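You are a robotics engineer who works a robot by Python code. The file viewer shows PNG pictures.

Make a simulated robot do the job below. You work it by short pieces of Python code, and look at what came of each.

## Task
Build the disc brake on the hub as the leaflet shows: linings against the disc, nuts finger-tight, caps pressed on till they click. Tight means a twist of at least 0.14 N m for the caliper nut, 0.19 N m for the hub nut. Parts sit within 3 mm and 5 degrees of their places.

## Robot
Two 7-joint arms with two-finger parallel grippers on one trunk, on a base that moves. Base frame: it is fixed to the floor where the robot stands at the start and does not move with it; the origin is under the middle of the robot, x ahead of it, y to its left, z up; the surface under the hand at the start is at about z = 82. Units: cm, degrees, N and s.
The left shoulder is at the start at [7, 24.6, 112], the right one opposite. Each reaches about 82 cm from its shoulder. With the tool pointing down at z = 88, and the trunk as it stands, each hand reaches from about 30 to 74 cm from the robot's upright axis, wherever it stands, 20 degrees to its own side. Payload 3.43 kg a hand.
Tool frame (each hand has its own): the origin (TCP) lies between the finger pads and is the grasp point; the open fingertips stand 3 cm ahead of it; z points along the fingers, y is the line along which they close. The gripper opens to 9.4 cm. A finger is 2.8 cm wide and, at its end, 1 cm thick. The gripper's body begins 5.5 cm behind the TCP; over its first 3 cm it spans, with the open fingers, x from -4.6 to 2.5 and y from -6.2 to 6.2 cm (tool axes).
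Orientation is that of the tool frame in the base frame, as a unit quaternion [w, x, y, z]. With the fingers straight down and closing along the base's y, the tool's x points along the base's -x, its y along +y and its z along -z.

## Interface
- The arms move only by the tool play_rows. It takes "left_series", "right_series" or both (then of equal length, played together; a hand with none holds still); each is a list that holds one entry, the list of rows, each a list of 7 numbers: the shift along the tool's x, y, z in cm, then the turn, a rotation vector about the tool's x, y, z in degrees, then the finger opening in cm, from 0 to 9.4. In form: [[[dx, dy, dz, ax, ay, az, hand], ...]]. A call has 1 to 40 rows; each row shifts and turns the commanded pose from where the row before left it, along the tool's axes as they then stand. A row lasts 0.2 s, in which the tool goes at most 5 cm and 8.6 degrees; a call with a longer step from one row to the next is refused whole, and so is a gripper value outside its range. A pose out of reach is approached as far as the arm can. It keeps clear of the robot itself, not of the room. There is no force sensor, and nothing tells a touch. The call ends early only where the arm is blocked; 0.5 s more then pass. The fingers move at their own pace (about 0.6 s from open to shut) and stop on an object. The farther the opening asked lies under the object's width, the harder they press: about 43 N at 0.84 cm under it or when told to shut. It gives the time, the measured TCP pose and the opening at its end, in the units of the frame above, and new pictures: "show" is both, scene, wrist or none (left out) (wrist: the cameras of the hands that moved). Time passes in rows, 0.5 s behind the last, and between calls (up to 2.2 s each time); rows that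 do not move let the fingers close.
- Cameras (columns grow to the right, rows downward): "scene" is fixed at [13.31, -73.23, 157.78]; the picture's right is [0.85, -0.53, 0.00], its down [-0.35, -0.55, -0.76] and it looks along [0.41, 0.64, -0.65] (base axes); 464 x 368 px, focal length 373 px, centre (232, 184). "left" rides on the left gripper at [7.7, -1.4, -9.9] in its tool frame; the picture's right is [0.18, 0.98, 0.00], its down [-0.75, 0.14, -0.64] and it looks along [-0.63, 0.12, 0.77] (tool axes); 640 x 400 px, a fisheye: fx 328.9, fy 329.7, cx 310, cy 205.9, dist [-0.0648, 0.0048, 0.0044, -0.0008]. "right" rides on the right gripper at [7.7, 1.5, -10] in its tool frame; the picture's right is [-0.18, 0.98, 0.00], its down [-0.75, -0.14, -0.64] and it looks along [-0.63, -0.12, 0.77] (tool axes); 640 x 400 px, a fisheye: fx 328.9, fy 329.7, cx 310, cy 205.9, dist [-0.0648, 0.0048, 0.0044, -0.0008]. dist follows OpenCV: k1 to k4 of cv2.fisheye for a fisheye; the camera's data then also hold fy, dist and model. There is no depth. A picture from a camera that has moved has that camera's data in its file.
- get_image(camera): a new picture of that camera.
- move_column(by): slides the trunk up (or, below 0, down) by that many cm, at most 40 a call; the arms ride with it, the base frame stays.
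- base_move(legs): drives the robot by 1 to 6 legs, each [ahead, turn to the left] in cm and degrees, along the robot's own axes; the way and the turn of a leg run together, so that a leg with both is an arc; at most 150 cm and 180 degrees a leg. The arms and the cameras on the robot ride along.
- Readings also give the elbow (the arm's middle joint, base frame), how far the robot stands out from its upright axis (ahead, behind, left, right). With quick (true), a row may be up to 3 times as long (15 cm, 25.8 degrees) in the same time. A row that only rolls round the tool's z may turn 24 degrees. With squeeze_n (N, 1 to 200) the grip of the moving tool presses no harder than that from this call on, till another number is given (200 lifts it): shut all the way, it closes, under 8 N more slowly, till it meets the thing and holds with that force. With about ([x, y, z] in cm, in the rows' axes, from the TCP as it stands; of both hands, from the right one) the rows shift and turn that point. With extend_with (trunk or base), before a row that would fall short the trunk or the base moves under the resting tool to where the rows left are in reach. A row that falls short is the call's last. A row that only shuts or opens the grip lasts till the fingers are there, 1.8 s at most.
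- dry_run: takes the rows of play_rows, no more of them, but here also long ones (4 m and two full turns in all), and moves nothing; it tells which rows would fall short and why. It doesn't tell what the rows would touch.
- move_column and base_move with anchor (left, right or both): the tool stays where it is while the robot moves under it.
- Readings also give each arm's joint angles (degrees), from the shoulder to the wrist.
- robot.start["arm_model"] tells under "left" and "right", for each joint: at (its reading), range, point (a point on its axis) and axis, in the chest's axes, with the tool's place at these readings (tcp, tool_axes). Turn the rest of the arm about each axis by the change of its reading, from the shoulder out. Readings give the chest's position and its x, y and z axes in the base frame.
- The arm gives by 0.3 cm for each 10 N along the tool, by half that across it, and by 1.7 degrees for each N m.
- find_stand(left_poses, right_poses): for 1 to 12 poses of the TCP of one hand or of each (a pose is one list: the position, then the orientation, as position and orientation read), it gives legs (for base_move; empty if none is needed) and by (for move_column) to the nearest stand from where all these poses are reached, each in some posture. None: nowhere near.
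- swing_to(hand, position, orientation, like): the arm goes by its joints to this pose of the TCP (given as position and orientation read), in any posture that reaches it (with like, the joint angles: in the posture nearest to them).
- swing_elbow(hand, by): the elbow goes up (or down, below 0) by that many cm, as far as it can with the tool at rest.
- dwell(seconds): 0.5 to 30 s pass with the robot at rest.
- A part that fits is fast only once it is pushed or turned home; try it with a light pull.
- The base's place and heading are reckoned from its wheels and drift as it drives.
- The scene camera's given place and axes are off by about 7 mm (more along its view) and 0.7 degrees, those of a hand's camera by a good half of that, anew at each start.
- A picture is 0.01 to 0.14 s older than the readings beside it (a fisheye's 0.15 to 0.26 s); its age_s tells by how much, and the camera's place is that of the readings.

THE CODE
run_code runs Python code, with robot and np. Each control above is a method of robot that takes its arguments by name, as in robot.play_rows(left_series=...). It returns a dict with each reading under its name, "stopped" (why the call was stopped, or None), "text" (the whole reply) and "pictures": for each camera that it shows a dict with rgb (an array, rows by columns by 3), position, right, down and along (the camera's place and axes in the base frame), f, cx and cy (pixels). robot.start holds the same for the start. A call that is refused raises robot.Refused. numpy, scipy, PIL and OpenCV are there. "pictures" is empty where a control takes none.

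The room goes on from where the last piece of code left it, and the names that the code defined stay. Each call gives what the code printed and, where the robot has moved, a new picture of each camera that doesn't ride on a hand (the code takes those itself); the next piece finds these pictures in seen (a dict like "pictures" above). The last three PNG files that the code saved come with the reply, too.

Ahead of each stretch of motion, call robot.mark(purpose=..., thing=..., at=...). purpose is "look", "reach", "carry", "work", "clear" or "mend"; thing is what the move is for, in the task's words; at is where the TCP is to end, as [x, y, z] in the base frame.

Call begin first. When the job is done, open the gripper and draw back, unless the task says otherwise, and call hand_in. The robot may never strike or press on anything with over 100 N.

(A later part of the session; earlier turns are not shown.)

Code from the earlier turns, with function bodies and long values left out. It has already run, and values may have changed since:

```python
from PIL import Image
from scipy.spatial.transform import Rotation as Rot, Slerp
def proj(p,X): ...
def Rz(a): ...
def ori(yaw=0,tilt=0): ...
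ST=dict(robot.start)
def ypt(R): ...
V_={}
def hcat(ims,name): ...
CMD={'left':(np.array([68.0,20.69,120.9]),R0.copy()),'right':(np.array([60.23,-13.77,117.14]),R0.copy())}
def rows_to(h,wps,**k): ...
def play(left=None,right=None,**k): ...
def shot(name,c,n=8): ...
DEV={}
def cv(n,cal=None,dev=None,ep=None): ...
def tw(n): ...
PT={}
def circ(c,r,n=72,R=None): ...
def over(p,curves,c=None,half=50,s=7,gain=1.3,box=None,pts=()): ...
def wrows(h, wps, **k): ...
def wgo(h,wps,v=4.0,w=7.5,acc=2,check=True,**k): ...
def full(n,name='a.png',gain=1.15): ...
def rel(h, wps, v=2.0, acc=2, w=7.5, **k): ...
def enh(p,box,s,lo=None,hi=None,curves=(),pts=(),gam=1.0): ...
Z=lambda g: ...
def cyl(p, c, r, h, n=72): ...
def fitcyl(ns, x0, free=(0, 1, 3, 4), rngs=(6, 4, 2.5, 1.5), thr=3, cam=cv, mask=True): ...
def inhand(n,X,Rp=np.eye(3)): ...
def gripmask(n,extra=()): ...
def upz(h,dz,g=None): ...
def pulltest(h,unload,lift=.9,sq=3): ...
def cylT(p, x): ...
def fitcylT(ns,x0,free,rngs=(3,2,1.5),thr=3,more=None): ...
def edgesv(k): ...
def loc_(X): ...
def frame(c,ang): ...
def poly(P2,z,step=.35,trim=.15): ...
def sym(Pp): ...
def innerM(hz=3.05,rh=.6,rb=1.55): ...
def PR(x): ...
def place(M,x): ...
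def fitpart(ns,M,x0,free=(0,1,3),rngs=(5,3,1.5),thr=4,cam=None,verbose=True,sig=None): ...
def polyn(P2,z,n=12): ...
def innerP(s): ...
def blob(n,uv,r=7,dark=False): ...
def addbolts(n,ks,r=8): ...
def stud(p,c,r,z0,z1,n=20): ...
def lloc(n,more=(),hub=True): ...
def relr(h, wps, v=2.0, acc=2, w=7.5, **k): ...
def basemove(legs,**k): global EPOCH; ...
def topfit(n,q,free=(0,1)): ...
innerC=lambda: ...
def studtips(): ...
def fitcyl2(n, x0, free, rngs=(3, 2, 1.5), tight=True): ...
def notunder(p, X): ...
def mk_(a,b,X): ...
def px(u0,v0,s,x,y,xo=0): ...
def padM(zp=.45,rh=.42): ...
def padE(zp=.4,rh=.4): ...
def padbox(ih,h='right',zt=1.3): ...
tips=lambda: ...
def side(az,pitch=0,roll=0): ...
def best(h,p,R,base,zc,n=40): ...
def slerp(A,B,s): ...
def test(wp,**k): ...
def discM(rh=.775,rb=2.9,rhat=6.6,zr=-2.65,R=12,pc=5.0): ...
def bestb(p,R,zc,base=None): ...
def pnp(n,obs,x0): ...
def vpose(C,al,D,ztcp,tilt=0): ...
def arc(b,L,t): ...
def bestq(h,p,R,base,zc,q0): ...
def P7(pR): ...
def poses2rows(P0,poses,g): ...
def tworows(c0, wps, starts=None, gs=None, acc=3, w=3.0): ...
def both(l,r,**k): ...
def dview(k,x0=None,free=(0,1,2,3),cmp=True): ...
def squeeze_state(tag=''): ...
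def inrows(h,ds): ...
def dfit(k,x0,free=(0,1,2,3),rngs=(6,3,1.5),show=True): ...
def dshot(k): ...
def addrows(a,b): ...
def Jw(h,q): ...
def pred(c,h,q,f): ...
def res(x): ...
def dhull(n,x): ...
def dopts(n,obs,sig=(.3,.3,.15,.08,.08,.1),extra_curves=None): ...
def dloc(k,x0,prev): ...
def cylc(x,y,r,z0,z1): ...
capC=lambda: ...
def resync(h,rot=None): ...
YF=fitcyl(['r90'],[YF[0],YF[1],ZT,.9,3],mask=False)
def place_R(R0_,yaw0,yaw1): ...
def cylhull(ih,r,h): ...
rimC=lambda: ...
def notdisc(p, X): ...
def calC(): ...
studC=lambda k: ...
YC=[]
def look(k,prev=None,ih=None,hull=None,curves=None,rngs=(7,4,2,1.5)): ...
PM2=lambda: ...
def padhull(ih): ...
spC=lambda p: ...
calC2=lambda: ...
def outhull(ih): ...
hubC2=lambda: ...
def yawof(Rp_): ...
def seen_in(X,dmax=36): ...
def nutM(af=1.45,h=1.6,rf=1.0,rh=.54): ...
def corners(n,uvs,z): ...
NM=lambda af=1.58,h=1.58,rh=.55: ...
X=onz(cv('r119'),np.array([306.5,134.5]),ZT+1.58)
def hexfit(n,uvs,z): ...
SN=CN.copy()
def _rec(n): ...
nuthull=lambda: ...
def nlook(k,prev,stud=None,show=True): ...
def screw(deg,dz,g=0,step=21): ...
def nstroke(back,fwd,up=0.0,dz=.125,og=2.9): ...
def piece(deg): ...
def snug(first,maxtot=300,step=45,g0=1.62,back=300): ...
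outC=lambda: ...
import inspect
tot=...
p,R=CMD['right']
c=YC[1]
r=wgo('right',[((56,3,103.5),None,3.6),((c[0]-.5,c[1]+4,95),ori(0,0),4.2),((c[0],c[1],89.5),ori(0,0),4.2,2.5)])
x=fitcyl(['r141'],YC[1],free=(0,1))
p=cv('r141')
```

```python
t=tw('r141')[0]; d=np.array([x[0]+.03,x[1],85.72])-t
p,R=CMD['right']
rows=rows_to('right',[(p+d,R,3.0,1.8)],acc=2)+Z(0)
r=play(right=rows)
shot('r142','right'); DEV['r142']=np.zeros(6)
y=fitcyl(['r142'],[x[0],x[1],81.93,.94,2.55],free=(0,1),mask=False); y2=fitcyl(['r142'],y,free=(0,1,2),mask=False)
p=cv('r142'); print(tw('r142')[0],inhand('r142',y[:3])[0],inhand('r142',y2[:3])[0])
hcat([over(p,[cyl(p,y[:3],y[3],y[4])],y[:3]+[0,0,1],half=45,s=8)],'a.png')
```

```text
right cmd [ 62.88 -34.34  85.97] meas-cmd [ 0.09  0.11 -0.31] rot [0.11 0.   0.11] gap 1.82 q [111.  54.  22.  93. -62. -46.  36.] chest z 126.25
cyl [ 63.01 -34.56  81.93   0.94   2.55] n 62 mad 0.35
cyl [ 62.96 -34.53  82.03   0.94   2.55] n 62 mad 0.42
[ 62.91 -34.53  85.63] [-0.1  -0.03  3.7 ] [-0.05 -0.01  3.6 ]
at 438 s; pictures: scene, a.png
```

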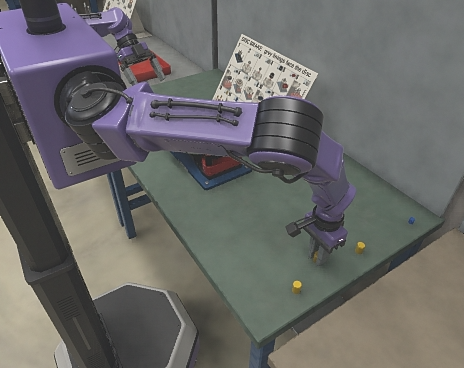

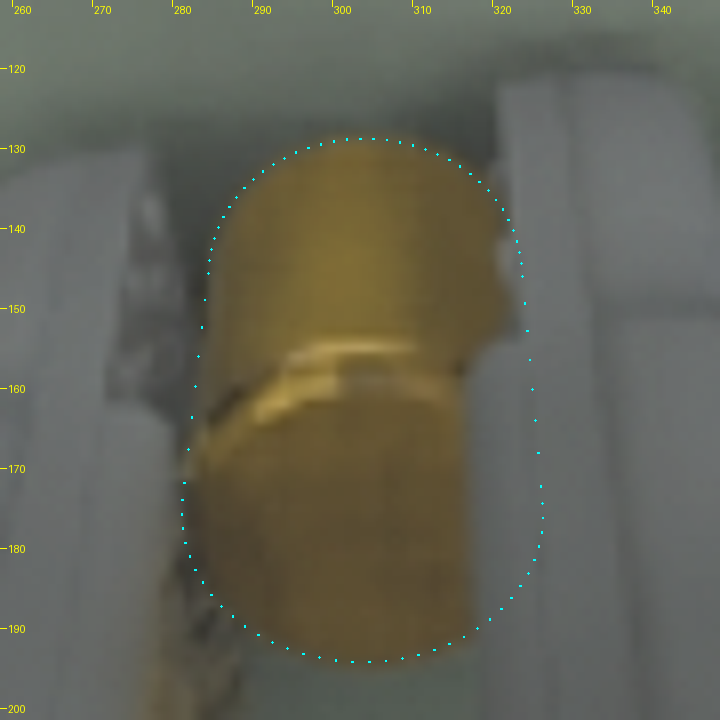

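```python
IHY=(np.array([-.08,-.02,3.67]),np.diag([-1.,1,-1]))
S=np.array(PT['w_fl'],float); Ry=ori(46,0)
T=S+[0,0,.9]-Ry@IHY[0]
robot.mark(purpose='carry',thing='yellow cap',at=[T[0],T[1],97.3])
t=tw('r142')[0]
r=wgo('right',[(t+[0,0,3],None,0,2.5),((63,-12,103.5),ori(20,0),0),((T[0],T[1]-2.5,104),Ry,0),(T,Ry,0,1.5)])
YH=lambda ih:cylhull(ih,.98,2.6)
X,RX=look(143,None,IHY,YH(IHY),hubC2()+outC())
print('stud',S,'corr',S-X)
def yshow(k,S,ih=None,file='a.png',half=55):
    ih=ih or IHY; n='r%s'%k; m='l%s'%k; t,R=tw(n); X=t+R@ih[0]; p=cv(n); pl=cv(m)
    cs=[np.vstack([circ(S,.48,24),circ([S[0],S[1],93.58],.58,24)]),cyl(p,X,.94,2.55),capC()[0]]
    cl=[np.vstack([circ(S,.48,24),circ([S[0],S[1],93.58],.58,24)]),cyl(pl,X,.94,2.55),capC()[0]]
    u,v=proj(pl,S).round().astype(int)
    hcat([over(p,cs,box=(255,85,355,200),s=7,gain=1.6),over(pl,cl,box=(u-24,v-28,u+24,v+39),s=12,gain=1.5)],file)
yshow(143,S); full(V_['r143']) if False else None
Image.fromarray(V_['r143']['rgb']).save('b.png')
```

```text
Traceback (most recent call last):
  File "code219", line 6, in <module>
    r=wgo('right',[(t+[0,0,3],None,0,2.5),((63,-12,103.5),ori(20,0),0),((T[0],T[1]-2.5,104),Ry,0),(T,Ry,0,1.5)])
                                                          ~~~^^^^^^
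  File "code5", line 6, in ori
    def ori(yaw=0,tilt=0): return Rz(yaw)@Ry(-tilt)@R0   # tilt>0: fingers point forward
                                          ~~^^^^^^^
TypeError: 'numpy.ndarray' object is not callable
at 438 s; pictures: none, as the robot has not moved
```

```python
RC=Ry.copy()
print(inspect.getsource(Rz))
def Ry(a): return Rot.from_euler('y',a,degrees=True).as_matrix()
print(np.allclose(ori(46,0),RC), ori(0,15)[:,2], ypt(ori(0,15)), ori(-75,40).round(2), CMD['left'][1].round(2))
print([k for k in ['T','S','X','x','y','c','d','p','R','t'] if k in globals()])
import re
fs=[k for k,v in globals().items() if callable(v) and hasattr(v,'__code__')]
print(fs)
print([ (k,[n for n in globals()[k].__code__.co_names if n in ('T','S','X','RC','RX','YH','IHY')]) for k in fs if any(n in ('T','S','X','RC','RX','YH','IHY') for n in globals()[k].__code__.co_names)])
```

```text
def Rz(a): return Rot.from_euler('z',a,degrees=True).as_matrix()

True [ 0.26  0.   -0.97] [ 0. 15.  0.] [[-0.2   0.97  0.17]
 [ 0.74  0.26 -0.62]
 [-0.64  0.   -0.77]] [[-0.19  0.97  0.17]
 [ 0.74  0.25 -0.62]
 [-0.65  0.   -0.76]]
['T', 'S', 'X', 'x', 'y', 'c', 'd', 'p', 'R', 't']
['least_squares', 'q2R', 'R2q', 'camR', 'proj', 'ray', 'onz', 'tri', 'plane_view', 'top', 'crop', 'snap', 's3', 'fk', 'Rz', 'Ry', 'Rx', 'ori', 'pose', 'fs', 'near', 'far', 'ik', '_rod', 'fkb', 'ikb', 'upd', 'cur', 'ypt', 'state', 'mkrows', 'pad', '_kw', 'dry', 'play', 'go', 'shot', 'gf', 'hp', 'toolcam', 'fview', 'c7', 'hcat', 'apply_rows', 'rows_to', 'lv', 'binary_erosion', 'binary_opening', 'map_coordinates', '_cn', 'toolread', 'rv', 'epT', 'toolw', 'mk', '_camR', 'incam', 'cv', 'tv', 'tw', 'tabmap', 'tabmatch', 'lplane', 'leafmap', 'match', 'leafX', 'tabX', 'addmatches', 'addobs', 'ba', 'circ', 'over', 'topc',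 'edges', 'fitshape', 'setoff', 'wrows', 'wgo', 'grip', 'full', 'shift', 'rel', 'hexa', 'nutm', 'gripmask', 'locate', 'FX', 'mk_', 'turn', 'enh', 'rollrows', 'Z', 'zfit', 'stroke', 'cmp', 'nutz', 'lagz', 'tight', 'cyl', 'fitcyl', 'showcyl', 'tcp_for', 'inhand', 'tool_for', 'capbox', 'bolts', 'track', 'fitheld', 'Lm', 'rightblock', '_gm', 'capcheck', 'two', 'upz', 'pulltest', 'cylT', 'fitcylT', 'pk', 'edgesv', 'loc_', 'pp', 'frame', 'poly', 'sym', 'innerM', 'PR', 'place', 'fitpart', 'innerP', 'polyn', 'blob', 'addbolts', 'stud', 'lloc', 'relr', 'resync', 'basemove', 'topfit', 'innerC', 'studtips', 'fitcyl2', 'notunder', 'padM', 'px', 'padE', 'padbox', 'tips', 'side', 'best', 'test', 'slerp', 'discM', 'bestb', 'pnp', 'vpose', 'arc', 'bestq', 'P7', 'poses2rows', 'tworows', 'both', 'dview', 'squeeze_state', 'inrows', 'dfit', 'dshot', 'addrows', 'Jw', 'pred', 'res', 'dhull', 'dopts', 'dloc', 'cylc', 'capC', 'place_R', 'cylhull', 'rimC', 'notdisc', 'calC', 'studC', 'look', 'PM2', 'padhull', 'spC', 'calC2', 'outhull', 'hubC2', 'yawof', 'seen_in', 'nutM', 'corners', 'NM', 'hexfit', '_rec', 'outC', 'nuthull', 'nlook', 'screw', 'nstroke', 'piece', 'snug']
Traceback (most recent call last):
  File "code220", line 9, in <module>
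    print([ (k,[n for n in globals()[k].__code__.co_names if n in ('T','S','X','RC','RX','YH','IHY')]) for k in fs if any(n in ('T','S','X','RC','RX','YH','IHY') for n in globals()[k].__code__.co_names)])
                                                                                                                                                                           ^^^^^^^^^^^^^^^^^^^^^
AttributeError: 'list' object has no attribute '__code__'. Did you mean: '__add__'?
at 438 s; pictures: none, as the robot has not moved
```

```python
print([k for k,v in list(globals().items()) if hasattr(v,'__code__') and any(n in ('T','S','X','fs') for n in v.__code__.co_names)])
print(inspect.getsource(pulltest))
SW=np.array(PT['w_fl'],float)
TT=SW+[0,0,.9]-RC@IHY[0]
robot.mark(purpose='carry',thing='yellow cap',at=[TT[0],TT[1],97.3])
t=tw('r142')[0]
r=wgo('right',[(t+[0,0,3],None,0,2.5),((63,-12,103.5),ori(20,0),0),((TT[0],TT[1]-2.5,104),RC,0),(TT,RC,0,1.5)])
YH=lambda ih:cylhull(ih,.98,2.6)
XC,RX=look(143,None,IHY,YH(IHY),hubC2()+outC())
print('stud',SW,'corr',SW-XC)
def yshow(k,S,ih=None,file='a.png',half=55):
    ih=ih or IHY; n='r%s'%k; m='l%s'%k; t,R=tw(n); X=t+R@ih[0]; p=cv(n); pl=cv(m)
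    cs=[np.vstack([circ(S,.48,24),circ([S[0],S[1],93.58],.58,24)]),cyl(p,X,.94,2.55),capC()[0]]
    cl=[np.vstack([circ(S,.48,24),circ([S[0],S[1],93.58],.58,24)]),cyl(pl,X,.94,2.55),capC()[0]]
    u,v=proj(pl,S).round().astype(int)
    hcat([over(p,cs,box=(255,85,355,200),s=7,gain=1.6),over(pl,cl,box=(u-24,v-28,u+24,v+39),s=12,gain=1.5)],file)
yshow(143,SW)
Image.fromarray(V_['r143']['rgb']).save('b.png')
```

```text
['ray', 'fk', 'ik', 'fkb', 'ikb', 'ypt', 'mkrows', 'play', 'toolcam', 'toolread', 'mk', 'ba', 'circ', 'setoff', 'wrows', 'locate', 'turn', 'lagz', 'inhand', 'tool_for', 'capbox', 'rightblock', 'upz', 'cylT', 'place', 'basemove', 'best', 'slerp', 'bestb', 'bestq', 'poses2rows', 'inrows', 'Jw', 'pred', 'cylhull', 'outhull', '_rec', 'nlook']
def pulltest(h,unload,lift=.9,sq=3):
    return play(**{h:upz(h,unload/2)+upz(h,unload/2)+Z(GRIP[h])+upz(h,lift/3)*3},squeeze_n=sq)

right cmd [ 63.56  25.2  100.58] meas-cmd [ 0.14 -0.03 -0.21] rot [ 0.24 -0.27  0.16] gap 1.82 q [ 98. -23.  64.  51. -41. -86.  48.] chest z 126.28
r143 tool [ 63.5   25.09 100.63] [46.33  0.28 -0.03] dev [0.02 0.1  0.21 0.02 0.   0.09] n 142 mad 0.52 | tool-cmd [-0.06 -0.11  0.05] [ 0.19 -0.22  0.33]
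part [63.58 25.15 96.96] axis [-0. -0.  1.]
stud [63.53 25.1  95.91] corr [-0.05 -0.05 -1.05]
at 443 s; pictures: scene, a.png, b.png
```

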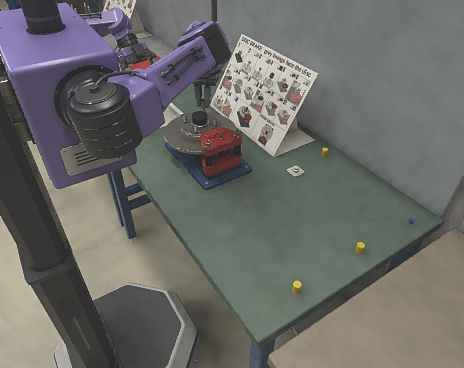

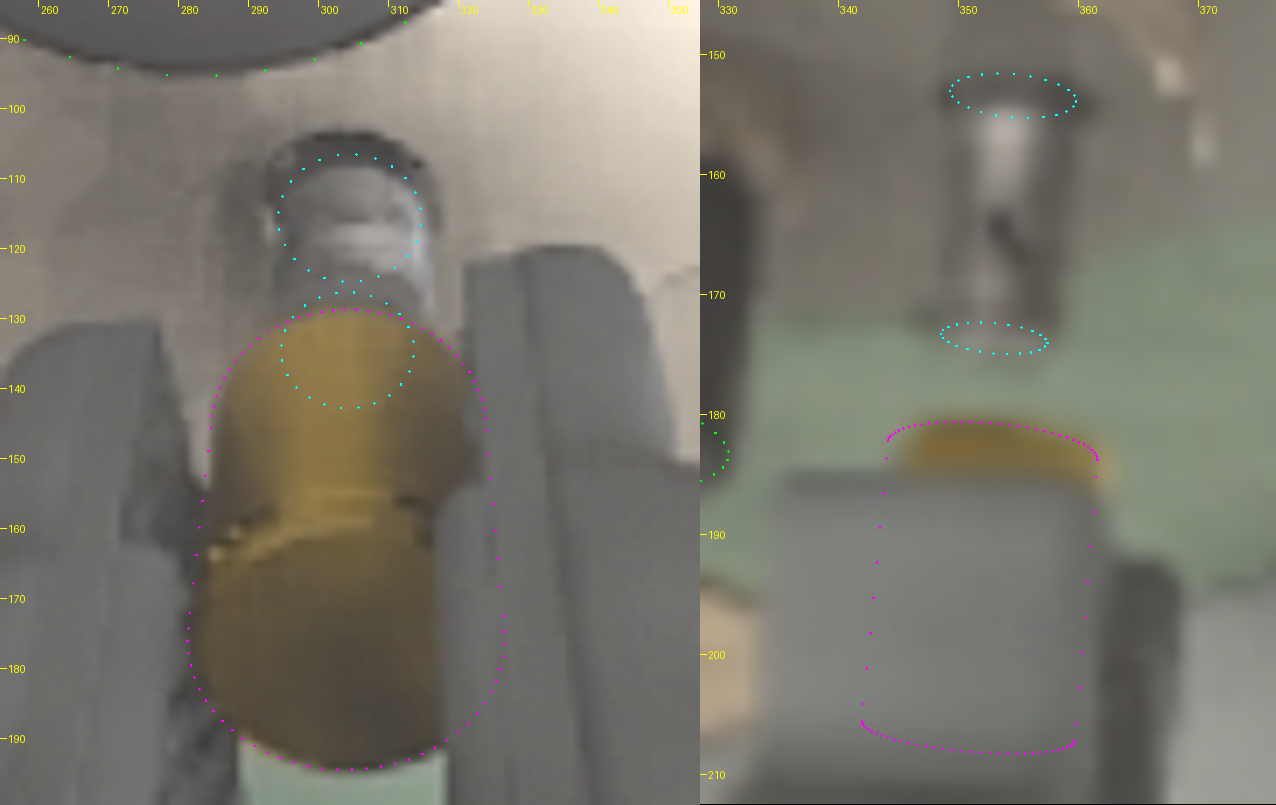

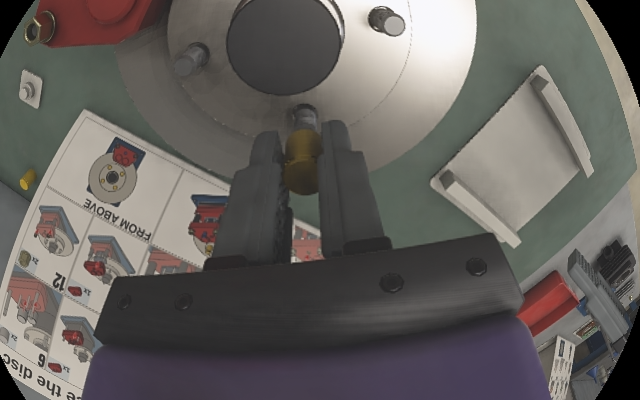

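```python
r=rel('right',[((-.08,-.05,-.5),0,.8),((-.08,-.05,-2.4),0,.7)])
XC,RX=look(144,143,IHY,YH(IHY),hubC2()+outC())
yshow(144,SW)
```

```text
right cmd [63.48 25.15 98.18] meas-cmd [ 0.09 -0.   -0.28] rot [ 0.09 -0.21  0.16] gap 1.82 q [ 94. -23.  64.  50. -44. -85.  47.] chest z 126.07
r144 tool [63.42 25.08 98.15] [46.31  0.18 -0.13] dev [-0.    0.16  0.23 -0.   -0.04  0.07] n 126 mad 0.51 | tool-cmd [-0.07 -0.07 -0.03] [ 0.05 -0.22  0.31]
part [63.5  25.13 94.48] axis [-0. -0.  1.]
at 444 s; pictures: scene, a.png
```

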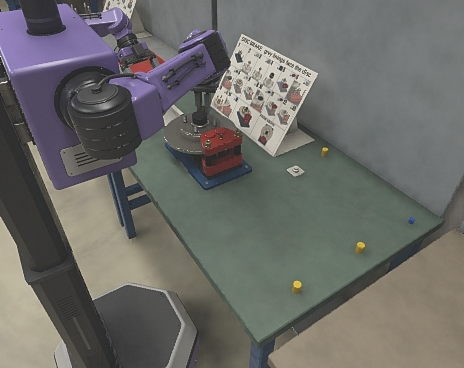

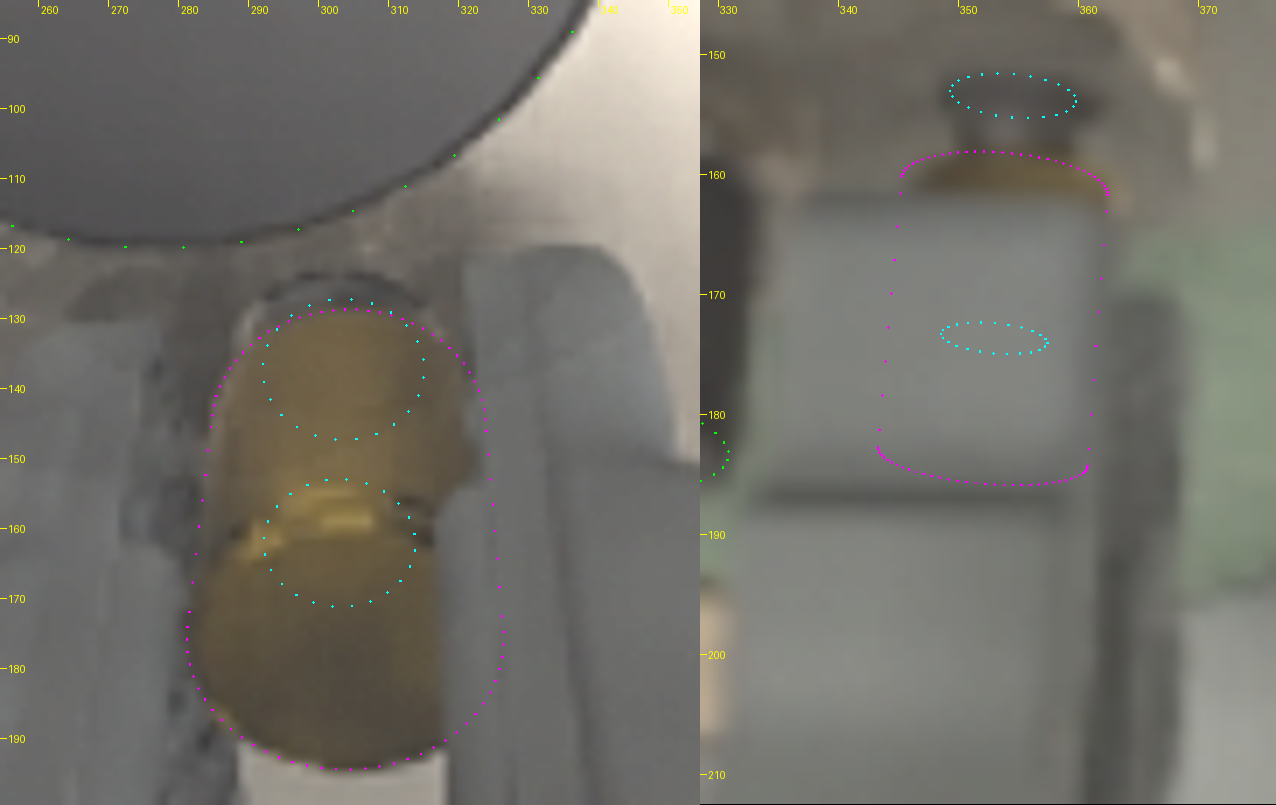

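```python
robot.mark(purpose='work',thing='yellow cap',at=[63.45,25.05,97.25])
r=rel('right',[((0,0,-1.7),0,.45)])
XC,RX=look(145,144,IHY,YH(IHY),hubC2()+outC())
y=fitcyl(['r145'],np.r_[XC,.94,2.55],free=(0,1,2),mask=False)
yshow(145,SW)
```

```text
right cmd [63.48 25.15 96.48] meas-cmd [-0.   -0.17  0.89] rot [ 0.24 -0.27  0.05] gap 1.82 q [ 92. -24.  65.  48. -47. -85.  47.] chest z 126.11
r145 tool [63.4  25.07 97.35] [46.2   0.32 -0.18] dev [ 0.03  0.25  0.02 -0.05 -0.05  0.07] n 100 mad 0.45 | tool-cmd [-0.08 -0.08  0.87] [ 0.11 -0.35  0.2 ]
part [63.49 25.12 93.68] axis [-0.01 -0.    1.  ]
cyl [63.43 25.07 93.81  0.94  2.55] n 62 mad 0.38
at 446 s; pictures: scene, a.png
```

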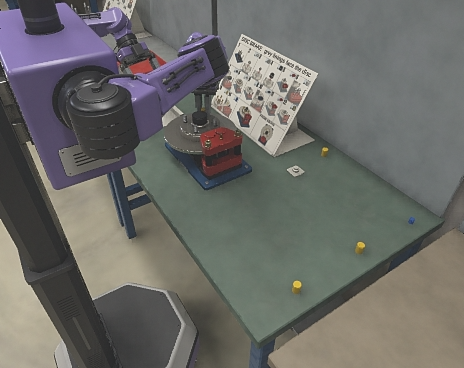

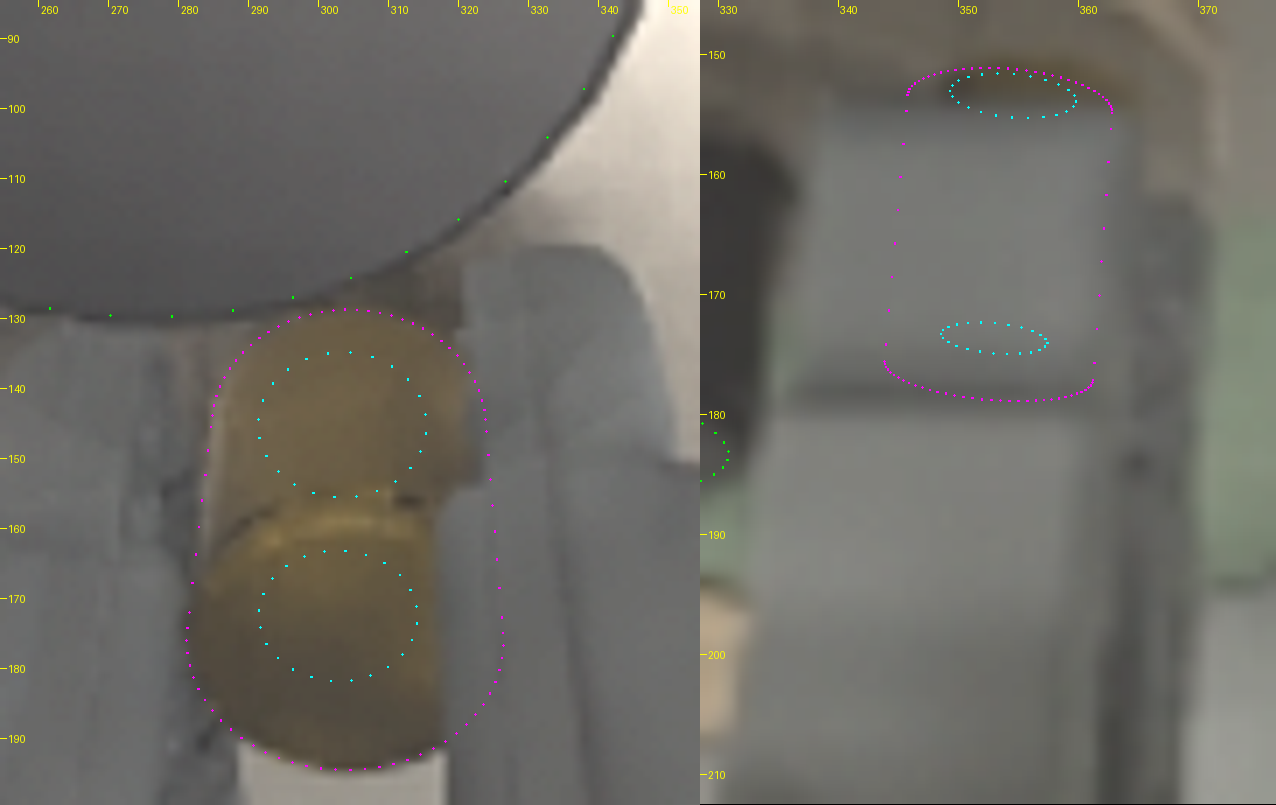

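```python
import linecache
ks=sorted([k for k in linecache.cache if str(k).startswith('code')],key=lambda s:int(s[4:]))
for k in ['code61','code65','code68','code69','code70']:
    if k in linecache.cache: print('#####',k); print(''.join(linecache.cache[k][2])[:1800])
for k in range(22,44):
    n='r%d'%k
    if n in V_:
        v=V_[n]; print(n,'cmd z',v['cmd'][0][2].round(2),'meas',v['tp'].round(2),'lag',round(v['tp'][2]-v['cmd'][0][2],2),'gap',v['gap'],end=' | ')
        try: edgesv(str(k))
        except Exception as e: print(e)
```

```text
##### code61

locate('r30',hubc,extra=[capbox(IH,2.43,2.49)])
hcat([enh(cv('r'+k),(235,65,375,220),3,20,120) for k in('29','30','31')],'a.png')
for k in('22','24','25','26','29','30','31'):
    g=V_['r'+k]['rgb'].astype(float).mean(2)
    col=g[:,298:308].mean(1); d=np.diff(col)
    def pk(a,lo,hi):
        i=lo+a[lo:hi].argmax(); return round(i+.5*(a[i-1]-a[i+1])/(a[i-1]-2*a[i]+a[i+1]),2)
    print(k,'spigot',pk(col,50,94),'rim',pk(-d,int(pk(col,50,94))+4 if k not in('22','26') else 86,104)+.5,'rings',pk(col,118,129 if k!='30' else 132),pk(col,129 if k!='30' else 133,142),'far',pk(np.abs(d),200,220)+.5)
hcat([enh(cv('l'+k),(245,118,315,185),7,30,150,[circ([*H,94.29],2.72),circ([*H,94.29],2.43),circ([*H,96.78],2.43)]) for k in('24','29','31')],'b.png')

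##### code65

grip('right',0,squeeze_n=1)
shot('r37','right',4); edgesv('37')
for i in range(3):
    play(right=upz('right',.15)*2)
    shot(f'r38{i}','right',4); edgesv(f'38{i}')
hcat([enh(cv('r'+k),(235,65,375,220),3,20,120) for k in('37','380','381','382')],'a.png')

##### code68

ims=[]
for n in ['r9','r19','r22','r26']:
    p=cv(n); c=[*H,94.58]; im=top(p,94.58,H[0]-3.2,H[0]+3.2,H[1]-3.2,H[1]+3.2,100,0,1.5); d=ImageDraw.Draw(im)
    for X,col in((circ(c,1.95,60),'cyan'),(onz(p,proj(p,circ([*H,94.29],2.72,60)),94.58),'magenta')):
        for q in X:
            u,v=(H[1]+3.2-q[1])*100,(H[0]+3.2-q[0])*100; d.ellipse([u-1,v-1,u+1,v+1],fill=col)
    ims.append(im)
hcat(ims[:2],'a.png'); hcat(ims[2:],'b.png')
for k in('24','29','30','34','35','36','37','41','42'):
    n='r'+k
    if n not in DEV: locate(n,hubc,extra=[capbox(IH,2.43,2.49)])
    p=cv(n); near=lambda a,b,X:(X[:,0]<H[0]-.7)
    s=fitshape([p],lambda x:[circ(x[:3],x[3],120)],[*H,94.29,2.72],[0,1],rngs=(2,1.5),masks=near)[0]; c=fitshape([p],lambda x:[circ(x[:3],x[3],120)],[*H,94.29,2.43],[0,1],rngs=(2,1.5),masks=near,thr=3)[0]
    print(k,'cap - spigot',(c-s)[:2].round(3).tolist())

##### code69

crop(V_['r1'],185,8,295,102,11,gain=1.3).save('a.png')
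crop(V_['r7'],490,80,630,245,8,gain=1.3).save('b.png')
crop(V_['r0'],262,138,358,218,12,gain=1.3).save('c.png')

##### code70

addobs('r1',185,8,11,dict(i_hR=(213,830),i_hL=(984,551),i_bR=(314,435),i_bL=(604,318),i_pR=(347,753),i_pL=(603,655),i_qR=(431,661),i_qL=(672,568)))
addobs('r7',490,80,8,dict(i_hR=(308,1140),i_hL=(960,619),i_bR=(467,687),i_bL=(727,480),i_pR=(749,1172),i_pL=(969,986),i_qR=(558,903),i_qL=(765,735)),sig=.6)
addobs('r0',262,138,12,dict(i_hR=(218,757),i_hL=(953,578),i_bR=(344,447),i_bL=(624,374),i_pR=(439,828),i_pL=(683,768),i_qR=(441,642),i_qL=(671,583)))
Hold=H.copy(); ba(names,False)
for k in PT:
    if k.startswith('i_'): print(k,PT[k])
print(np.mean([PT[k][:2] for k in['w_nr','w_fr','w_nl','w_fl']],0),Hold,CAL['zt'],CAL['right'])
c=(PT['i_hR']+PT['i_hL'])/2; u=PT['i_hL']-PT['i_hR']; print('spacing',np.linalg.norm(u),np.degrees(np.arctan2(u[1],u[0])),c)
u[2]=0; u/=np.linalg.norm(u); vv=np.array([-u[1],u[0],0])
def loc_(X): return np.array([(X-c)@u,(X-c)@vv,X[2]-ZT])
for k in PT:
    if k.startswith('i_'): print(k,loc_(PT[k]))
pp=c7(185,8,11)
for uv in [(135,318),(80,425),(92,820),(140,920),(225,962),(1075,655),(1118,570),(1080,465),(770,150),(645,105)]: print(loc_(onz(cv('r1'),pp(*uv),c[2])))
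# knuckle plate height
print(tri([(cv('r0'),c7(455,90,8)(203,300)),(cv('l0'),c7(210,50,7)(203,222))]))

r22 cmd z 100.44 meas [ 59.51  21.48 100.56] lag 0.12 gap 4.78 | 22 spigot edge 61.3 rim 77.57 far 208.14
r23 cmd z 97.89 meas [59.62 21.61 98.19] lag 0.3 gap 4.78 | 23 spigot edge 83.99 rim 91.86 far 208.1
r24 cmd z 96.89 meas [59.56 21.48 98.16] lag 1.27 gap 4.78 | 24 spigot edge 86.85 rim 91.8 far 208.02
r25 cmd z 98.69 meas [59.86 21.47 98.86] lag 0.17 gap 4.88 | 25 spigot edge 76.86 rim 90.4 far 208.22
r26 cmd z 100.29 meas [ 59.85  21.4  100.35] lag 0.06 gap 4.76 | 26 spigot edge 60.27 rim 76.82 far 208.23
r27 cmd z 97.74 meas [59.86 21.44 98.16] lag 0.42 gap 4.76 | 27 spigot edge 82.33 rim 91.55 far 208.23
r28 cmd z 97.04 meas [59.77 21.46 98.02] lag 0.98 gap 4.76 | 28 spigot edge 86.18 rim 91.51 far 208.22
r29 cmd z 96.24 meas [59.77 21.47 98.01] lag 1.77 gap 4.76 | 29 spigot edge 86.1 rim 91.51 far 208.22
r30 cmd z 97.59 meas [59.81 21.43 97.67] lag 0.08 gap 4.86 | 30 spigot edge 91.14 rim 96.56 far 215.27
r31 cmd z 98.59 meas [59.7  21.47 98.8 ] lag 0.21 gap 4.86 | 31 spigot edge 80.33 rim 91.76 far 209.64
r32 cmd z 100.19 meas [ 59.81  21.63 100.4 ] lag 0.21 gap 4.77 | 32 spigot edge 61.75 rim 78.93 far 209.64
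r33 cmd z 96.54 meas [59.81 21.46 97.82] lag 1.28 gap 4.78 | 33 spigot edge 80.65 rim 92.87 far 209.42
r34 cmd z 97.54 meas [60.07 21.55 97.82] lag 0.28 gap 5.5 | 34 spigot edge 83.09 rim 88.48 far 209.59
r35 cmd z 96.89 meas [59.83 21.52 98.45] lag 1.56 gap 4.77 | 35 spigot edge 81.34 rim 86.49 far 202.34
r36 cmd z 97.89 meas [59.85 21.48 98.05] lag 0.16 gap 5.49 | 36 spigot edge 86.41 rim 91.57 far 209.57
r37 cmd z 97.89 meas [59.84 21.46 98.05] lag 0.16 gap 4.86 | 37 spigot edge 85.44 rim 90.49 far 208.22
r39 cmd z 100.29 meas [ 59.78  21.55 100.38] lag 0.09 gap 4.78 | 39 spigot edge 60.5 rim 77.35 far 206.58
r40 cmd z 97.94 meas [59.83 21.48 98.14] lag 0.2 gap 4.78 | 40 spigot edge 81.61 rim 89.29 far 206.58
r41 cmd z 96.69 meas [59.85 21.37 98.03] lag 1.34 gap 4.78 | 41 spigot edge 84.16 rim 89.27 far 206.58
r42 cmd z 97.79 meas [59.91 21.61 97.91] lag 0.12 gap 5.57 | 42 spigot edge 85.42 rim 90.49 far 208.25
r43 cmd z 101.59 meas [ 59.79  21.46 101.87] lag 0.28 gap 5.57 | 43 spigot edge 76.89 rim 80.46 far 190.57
at 446 s; pictures: none, as the robot has not moved
```

```python
for k in ['36','37','380','381','382']:
    v=V_['r'+k]; print(k,'cmd z',v['cmd'][0][2].round(2),'meas',v['tp'].round(2),'lag',round(v['tp'][2]-v['cmd'][0][2],2),'gap',v['gap'],end=' | '); edgesv(k)
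hcat([enh(cv('r'+k),(235,55,375,225),2,20,120) for k in('37','380','381','382','42')],'a.png')
hcat([enh(cv('r'+k),(235,55,375,225),2,20,120) for k in('24','25','29','30','31')],'b.png')
```

```text
36 cmd z 97.89 meas [59.85 21.48 98.05] lag 0.16 gap 5.49 | 36 spigot edge 86.41 rim 91.57 far 209.57
37 cmd z 97.89 meas [59.84 21.46 98.05] lag 0.16 gap 4.86 | 37 spigot edge 85.44 rim 90.49 far 208.22
380 cmd z 98.19 meas [59.85 21.46 98.07] lag -0.12 gap 4.86 | 380 spigot edge 85.43 rim 90.49 far 208.22
381 cmd z 98.49 meas [59.87 21.31 98.58] lag 0.09 gap 4.84 | 381 spigot edge 76.59 rim 89.28 far 206.58
382 cmd z 98.79 meas [59.94 21.44 98.81] lag 0.02 gap 4.84 | 382 spigot edge 75.72 rim 89.3 far 206.58
at 446 s; pictures: a.png, b.png
```

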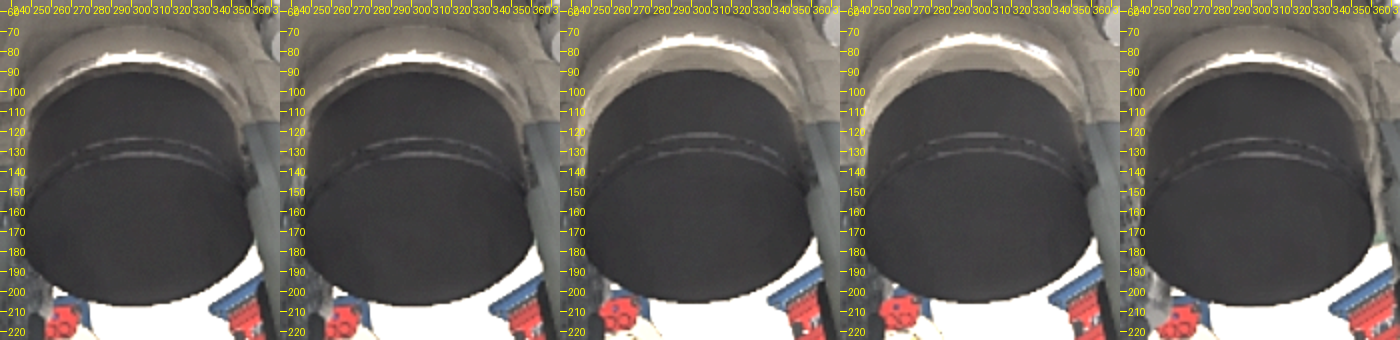

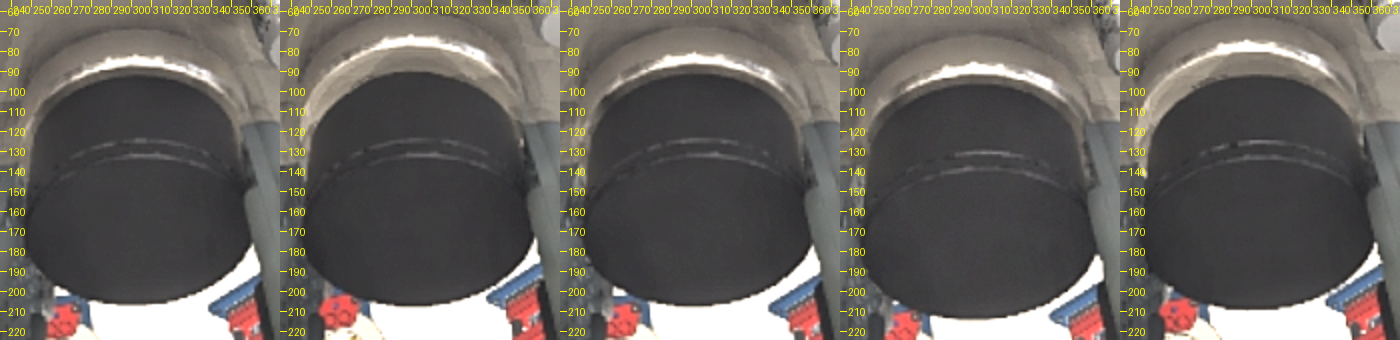

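```python
r=play(right=upz('right',.5)+upz('right',.5))
r=play(right=Z(0)+Z(0),squeeze_n=1)
XC,RX=look(146,145,IHY,YH(IHY),hubC2()+outC())
y=fitcyl(['r146'],np.r_[XC,.94,2.55],free=(0,1,2),mask=False)
r=play(right=upz('right',.15)*6)
XC,RX=look(147,146,IHY,YH(IHY),hubC2()+outC())
y=fitcyl(['r147'],np.r_[XC[:2],94.0,.94,2.55],free=(0,1,2),mask=False,rngs=(10,6,4,2))
yshow(146,SW,file='a.png'); yshow(147,SW,file='b.png')
```

```text
right cmd [63.48 25.15 97.48] meas-cmd [ 0.02 -0.15 -0.11] rot [ 0.09 -0.21  0.16] gap 1.82 q [ 91. -23.  66.  49. -48. -86.  48.] chest z 126.16
right cmd [63.48 25.15 97.48] meas-cmd [ 0.02 -0.15 -0.11] rot [-0.02 -0.26  0.16] gap 1.87 q [ 91. -23.  66.  49. -48. -86.  49.] chest z 126.18
r146 tool [63.41 25.1  97.34] [46.26  0.11 -0.27] dev [ 0.05  0.25  0.02 -0.01 -0.03  0.03] n 99 mad 0.36 | tool-cmd [-0.08 -0.05 -0.13] [-0.11 -0.27  0.26]
part [63.5  25.14 93.67] axis [-0.01  0.    1.  ]
cyl [63.42 25.08 93.82  0.94  2.55] n 53 mad 0.34
right cmd [63.48 25.15 98.38] meas-cmd [ 0.18  0.19 -0.06] rot [-0.21 -0.09  0.26] gap 1.87 q [ 92. -23.  67.  49. -47. -88.  49.] chest z 126.18
r147 tool [63.44 25.19 98.07] [46.31 -0.14 -0.31] dev [ 0.01  0.06 -0.21 -0.06 -0.05  0.09] n 141 mad 0.63 | tool-cmd [-0.05  0.04 -0.31] [-0.32 -0.13  0.31]
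part [63.51 25.21 94.4 ] axis [-0.    0.01  1.  ]
cyl [63.12 24.91 94.9   0.94  2.55] n 53 mad 0.48
at 450 s; pictures: scene, a.png, b.png
```

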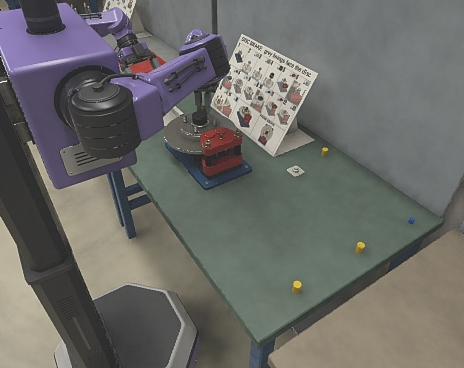

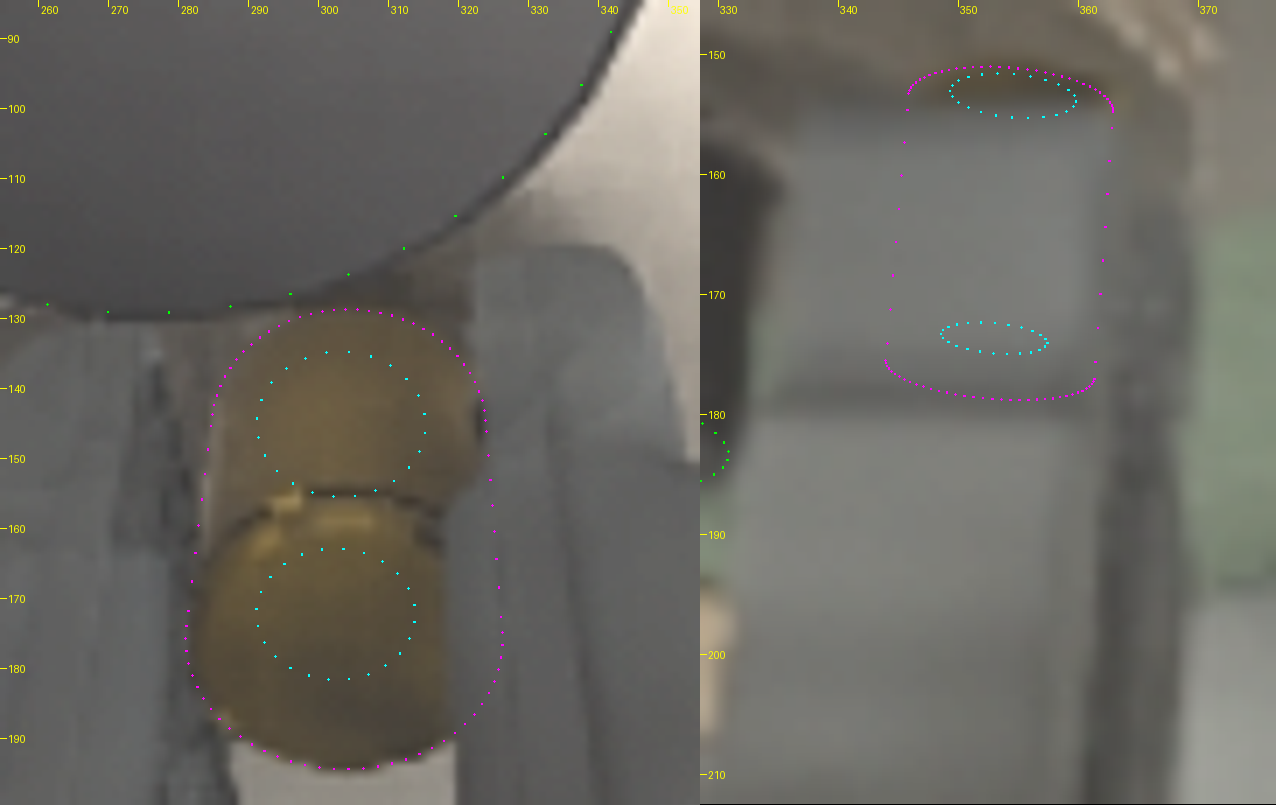

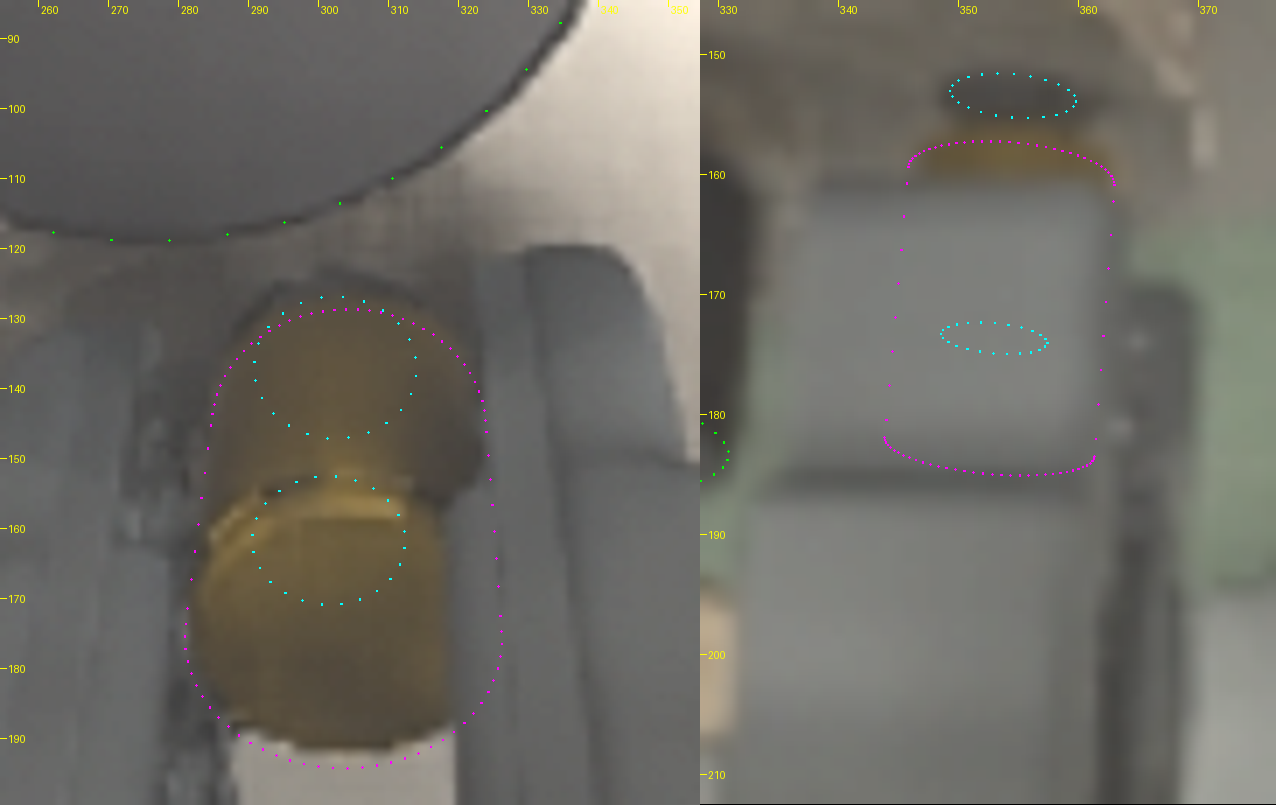

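```python
robot.mark(purpose='mend',thing='yellow cap',at=[63.45,25.08,100.1])
r=play(right=Z(0)+upz('right',.5)+upz('right',.9)+upz('right',.6),squeeze_n=200)
XC,RX=look(148,147,IHY,YH(IHY),hubC2()+outC())
t,R=tw('r148')
for z0 in (XC[2]-.15,):
    y=fitcyl(['r148'],[XC[0],XC[1],z0,.94,2.55],free=(0,1),mask=False); print(inhand('r148',y[:3])[0])
    y2=fitcyl(['r148'],y,free=(0,1,2),mask=False); print(inhand('r148',y2[:3])[0])
IH2=inhand('r148',y[:3]); yshow(148,SW,IH2)
```

```text
right cmd [ 63.48  25.15 100.38] meas-cmd [ 0.13  0.02 -0.28] rot [ 0.13 -0.32  0.16] gap 1.84 q [ 95. -22.  68.  52. -45. -88.  50.] chest z 126.16
r148 tool [ 63.45  25.18 100.04] [46.29  0.28 -0.1 ] dev [ 0.01  0.18 -0.12  0.02 -0.01  0.08] n 115 mad 0.38 | tool-cmd [-0.03  0.03 -0.34] [ 0.13 -0.27  0.29]
part [63.54 25.24 96.37] axis [-0.01 -0.    1.  ]
cyl [63.54 25.21 96.22  0.94  2.55] n 68 mad 0.29
[-0.06 -0.04  3.82]
cyl [63.49 25.18 96.31  0.94  2.55] n 63 mad 0.31
[-0.01 -0.02  3.73]
at 451 s; pictures: scene, a.png
```

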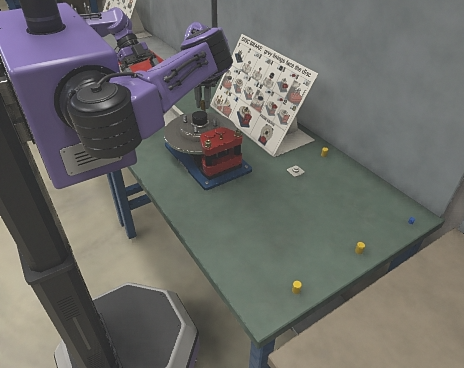

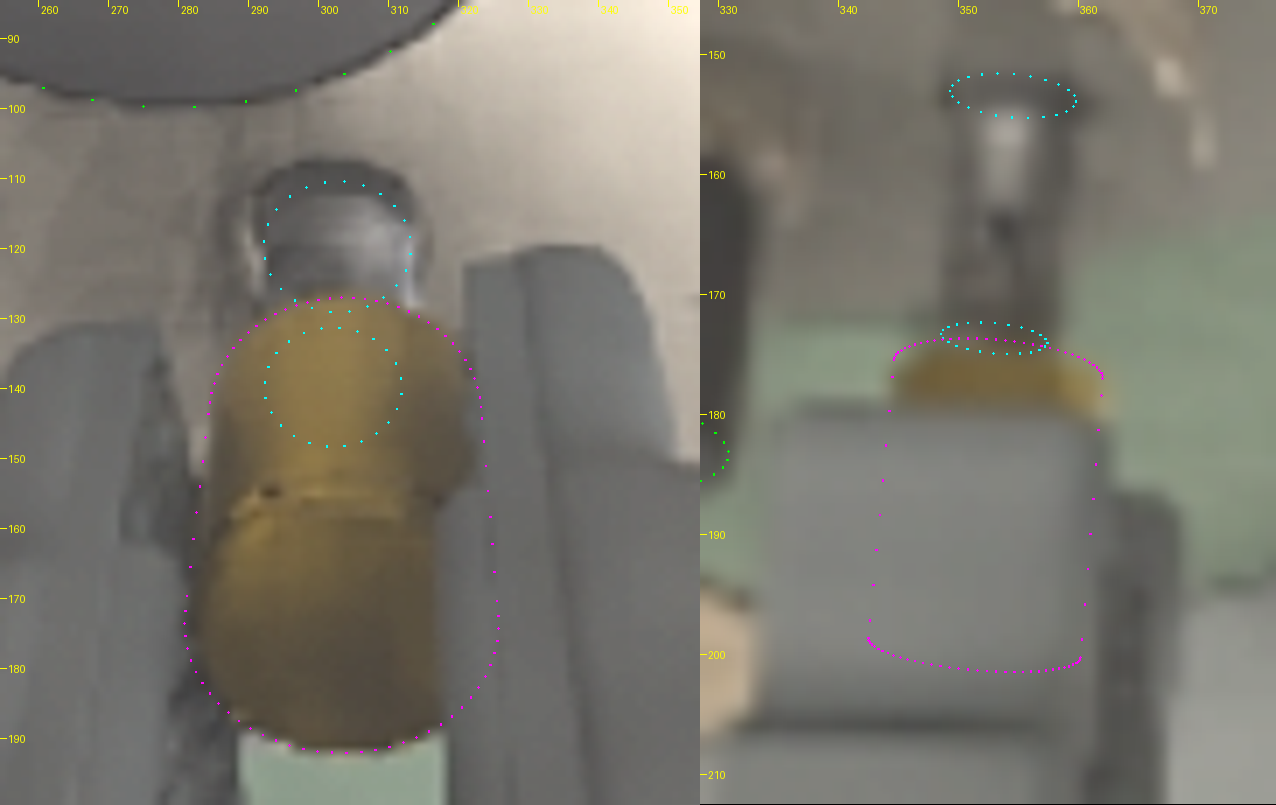

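```python
robot.mark(purpose='work',thing='yellow cap',at=[63.45,25.08,97.5])
def edge_v(img,u0,u1,lo,hi):
    col=img.astype(float).mean(2)[:,u0:u1].mean(1); d=np.diff(col); i=lo+d[lo:hi].argmax()
    return i+.5+.5*(d[i-1]-d[i+1])/(d[i-1]-2*d[i]+d[i+1])
print('seated before',edge_v(V_['r145']['rgb'],268,278,100,140),edge_v(V_['r146']['rgb'],268,278,100,140),'r144',edge_v(V_['r144']['rgb'],268,278,100,140))
r=rel('right',[((0,-.1,-.3),0,.6),((0,-.1,-2.05),0,.7)])
LOG=[]
def rec(i):
    n='ry%d'%i; shot(n,'right',4); v=V_[n]
    LOG.append((v['cmd'][0][2],v['tp'][2],edge_v(v['rgb'],268,278,100,140),edge_v(v['rgb'],298,308,180,200))); print('  ',np.round(LOG[-1],2))
rec(0)
for i in range(1,8):
    play(right=upz('right',-.2)); rec(i)
```

```text
seated before 131.0655737704918 130.57901234567902 r144 119.9322033898305
right cmd [63.48 25.05 98.33] meas-cmd [ 0.1   0.14 -0.19] rot [ 0.13 -0.32  0.16] gap 1.84 q [ 93. -23.  66.  50. -46. -86.  49.] chest z 126.16
   [ 98.33  98.14 119.69 191.83]
right cmd [63.48 25.05 98.13] meas-cmd [ 0.12  0.07 -0.14] rot [ 0.13 -0.32  0.16] gap 1.84 q [ 92. -23.  66.  50. -47. -86.  48.] chest z 126.16
   [ 98.13  97.99 121.52 191.81]
right cmd [63.48 25.05 97.93] meas-cmd [ 0.05  0.11 -0.16] rot [ 0.13 -0.32  0.16] gap 1.84 q [ 92. -23.  65.  50. -47. -86.  48.] chest z 126.16
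   [ 97.93  97.77 125.32 191.81]
right cmd [63.48 25.05 97.73] meas-cmd [ 0.12  0.01 -0.07] rot [ 0.13 -0.32  0.16] gap 1.84 q [ 92. -23.  65.  50. -47. -85.  48.] chest z 126.17
   [ 97.73  97.66 125.37 191.81]
right cmd [63.48 25.05 97.53] meas-cmd [0.12 0.01 0.12] rot [ 0.18 -0.42  0.05] gap 1.84 q [ 92. -23.  65.  49. -47. -85.  48.] chest z 126.17
   [ 97.53  97.65 126.58 191.8 ]
right cmd [63.48 25.05 97.33] meas-cmd [0.12 0.01 0.3 ] rot [ 0.18 -0.42  0.05] gap 1.84 q [ 92. -23.  65.  49. -47. -85.  48.] chest z 126.31
   [ 97.33  97.63 126.59 191.8 ]
right cmd [63.48 25.05 97.13] meas-cmd [0.06 0.04 0.38] rot [ 0.2  -0.17  0.05] gap 1.84 q [ 92. -23.  65.  49. -47. -85.  48.] chest z 126.31
   [ 97.13  97.51 126.63 191.8 ]
right cmd [63.48 25.05 96.93] meas-cmd [0.06 0.04 0.58] rot [ 0.2  -0.17  0.05] gap 1.84 q [ 92. -23.  65.  49. -47. -85.  48.] chest z 126.32
   [ 96.93  97.51 129.02 191.8 ]
at 456 s; pictures: scene
```

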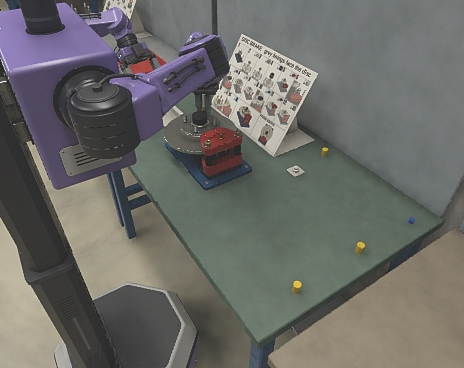

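```python
play(right=upz('right',-.25)); rec(8)
robot.mark(purpose='clear',thing='yellow cap',at=[63.45,25.08,100.5])
r=play(right=upz('right',.4)+upz('right',.35)+Z(3.2)+upz('right',.9,3.2)+upz('right',1.6,3.4)+upz('right',.8,3.6))
t,R=look(149,148,curves=hubC2()[:2]+hubC2()[3:]+outC())
y=fitcyl(['r149','l149'],[SW[0],SW[1],93.6,.94,2.55],free=(0,1,2),mask=False,rngs=(3,2,1.5))
p=cv('r149'); pl=cv('l149'); u,v=proj(pl,SW).round().astype(int); X0=np.r_[SW[:2],93.6]
hcat([over(p,[cyl(p,X0,.94,2.55)],X0+[0,0,1],half=45,s=8,gain=1.5),over(pl,[cyl(pl,X0,.94,2.55)],box=(u-24,v-30,u+24,v+30),s=12,gain=1.5)],'a.png')
```

```text
right cmd [63.48 25.05 96.68] meas-cmd [0.05 0.04 0.83] rot [ 0.24 -0.27  0.05] gap 1.84 q [ 92. -23.  65.  49. -47. -85.  48.] chest z 126.32
   [ 96.68  97.51 128.87 191.93]
right cmd [ 63.48  25.05 100.73] meas-cmd [ 0.01  0.05 -0.1 ] rot [ 0.04 -0.11 -0.1 ] gap 3.61 q [ 96. -22.  68.  52. -44. -89.  50.] chest z 125.92
r149 tool [ 63.43  25.12 100.53] [46.16  0.09 -0.09] dev [ 0.03  0.19 -0.02 -0.01 -0.04  0.11] n 138 mad 0.55 | tool-cmd [-0.05  0.07 -0.19] [ 0.   -0.13  0.16]
cyl [63.48 25.11 93.71  0.94  2.55] n 139 mad 0.36
at 459 s; pictures: scene, a.png
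```

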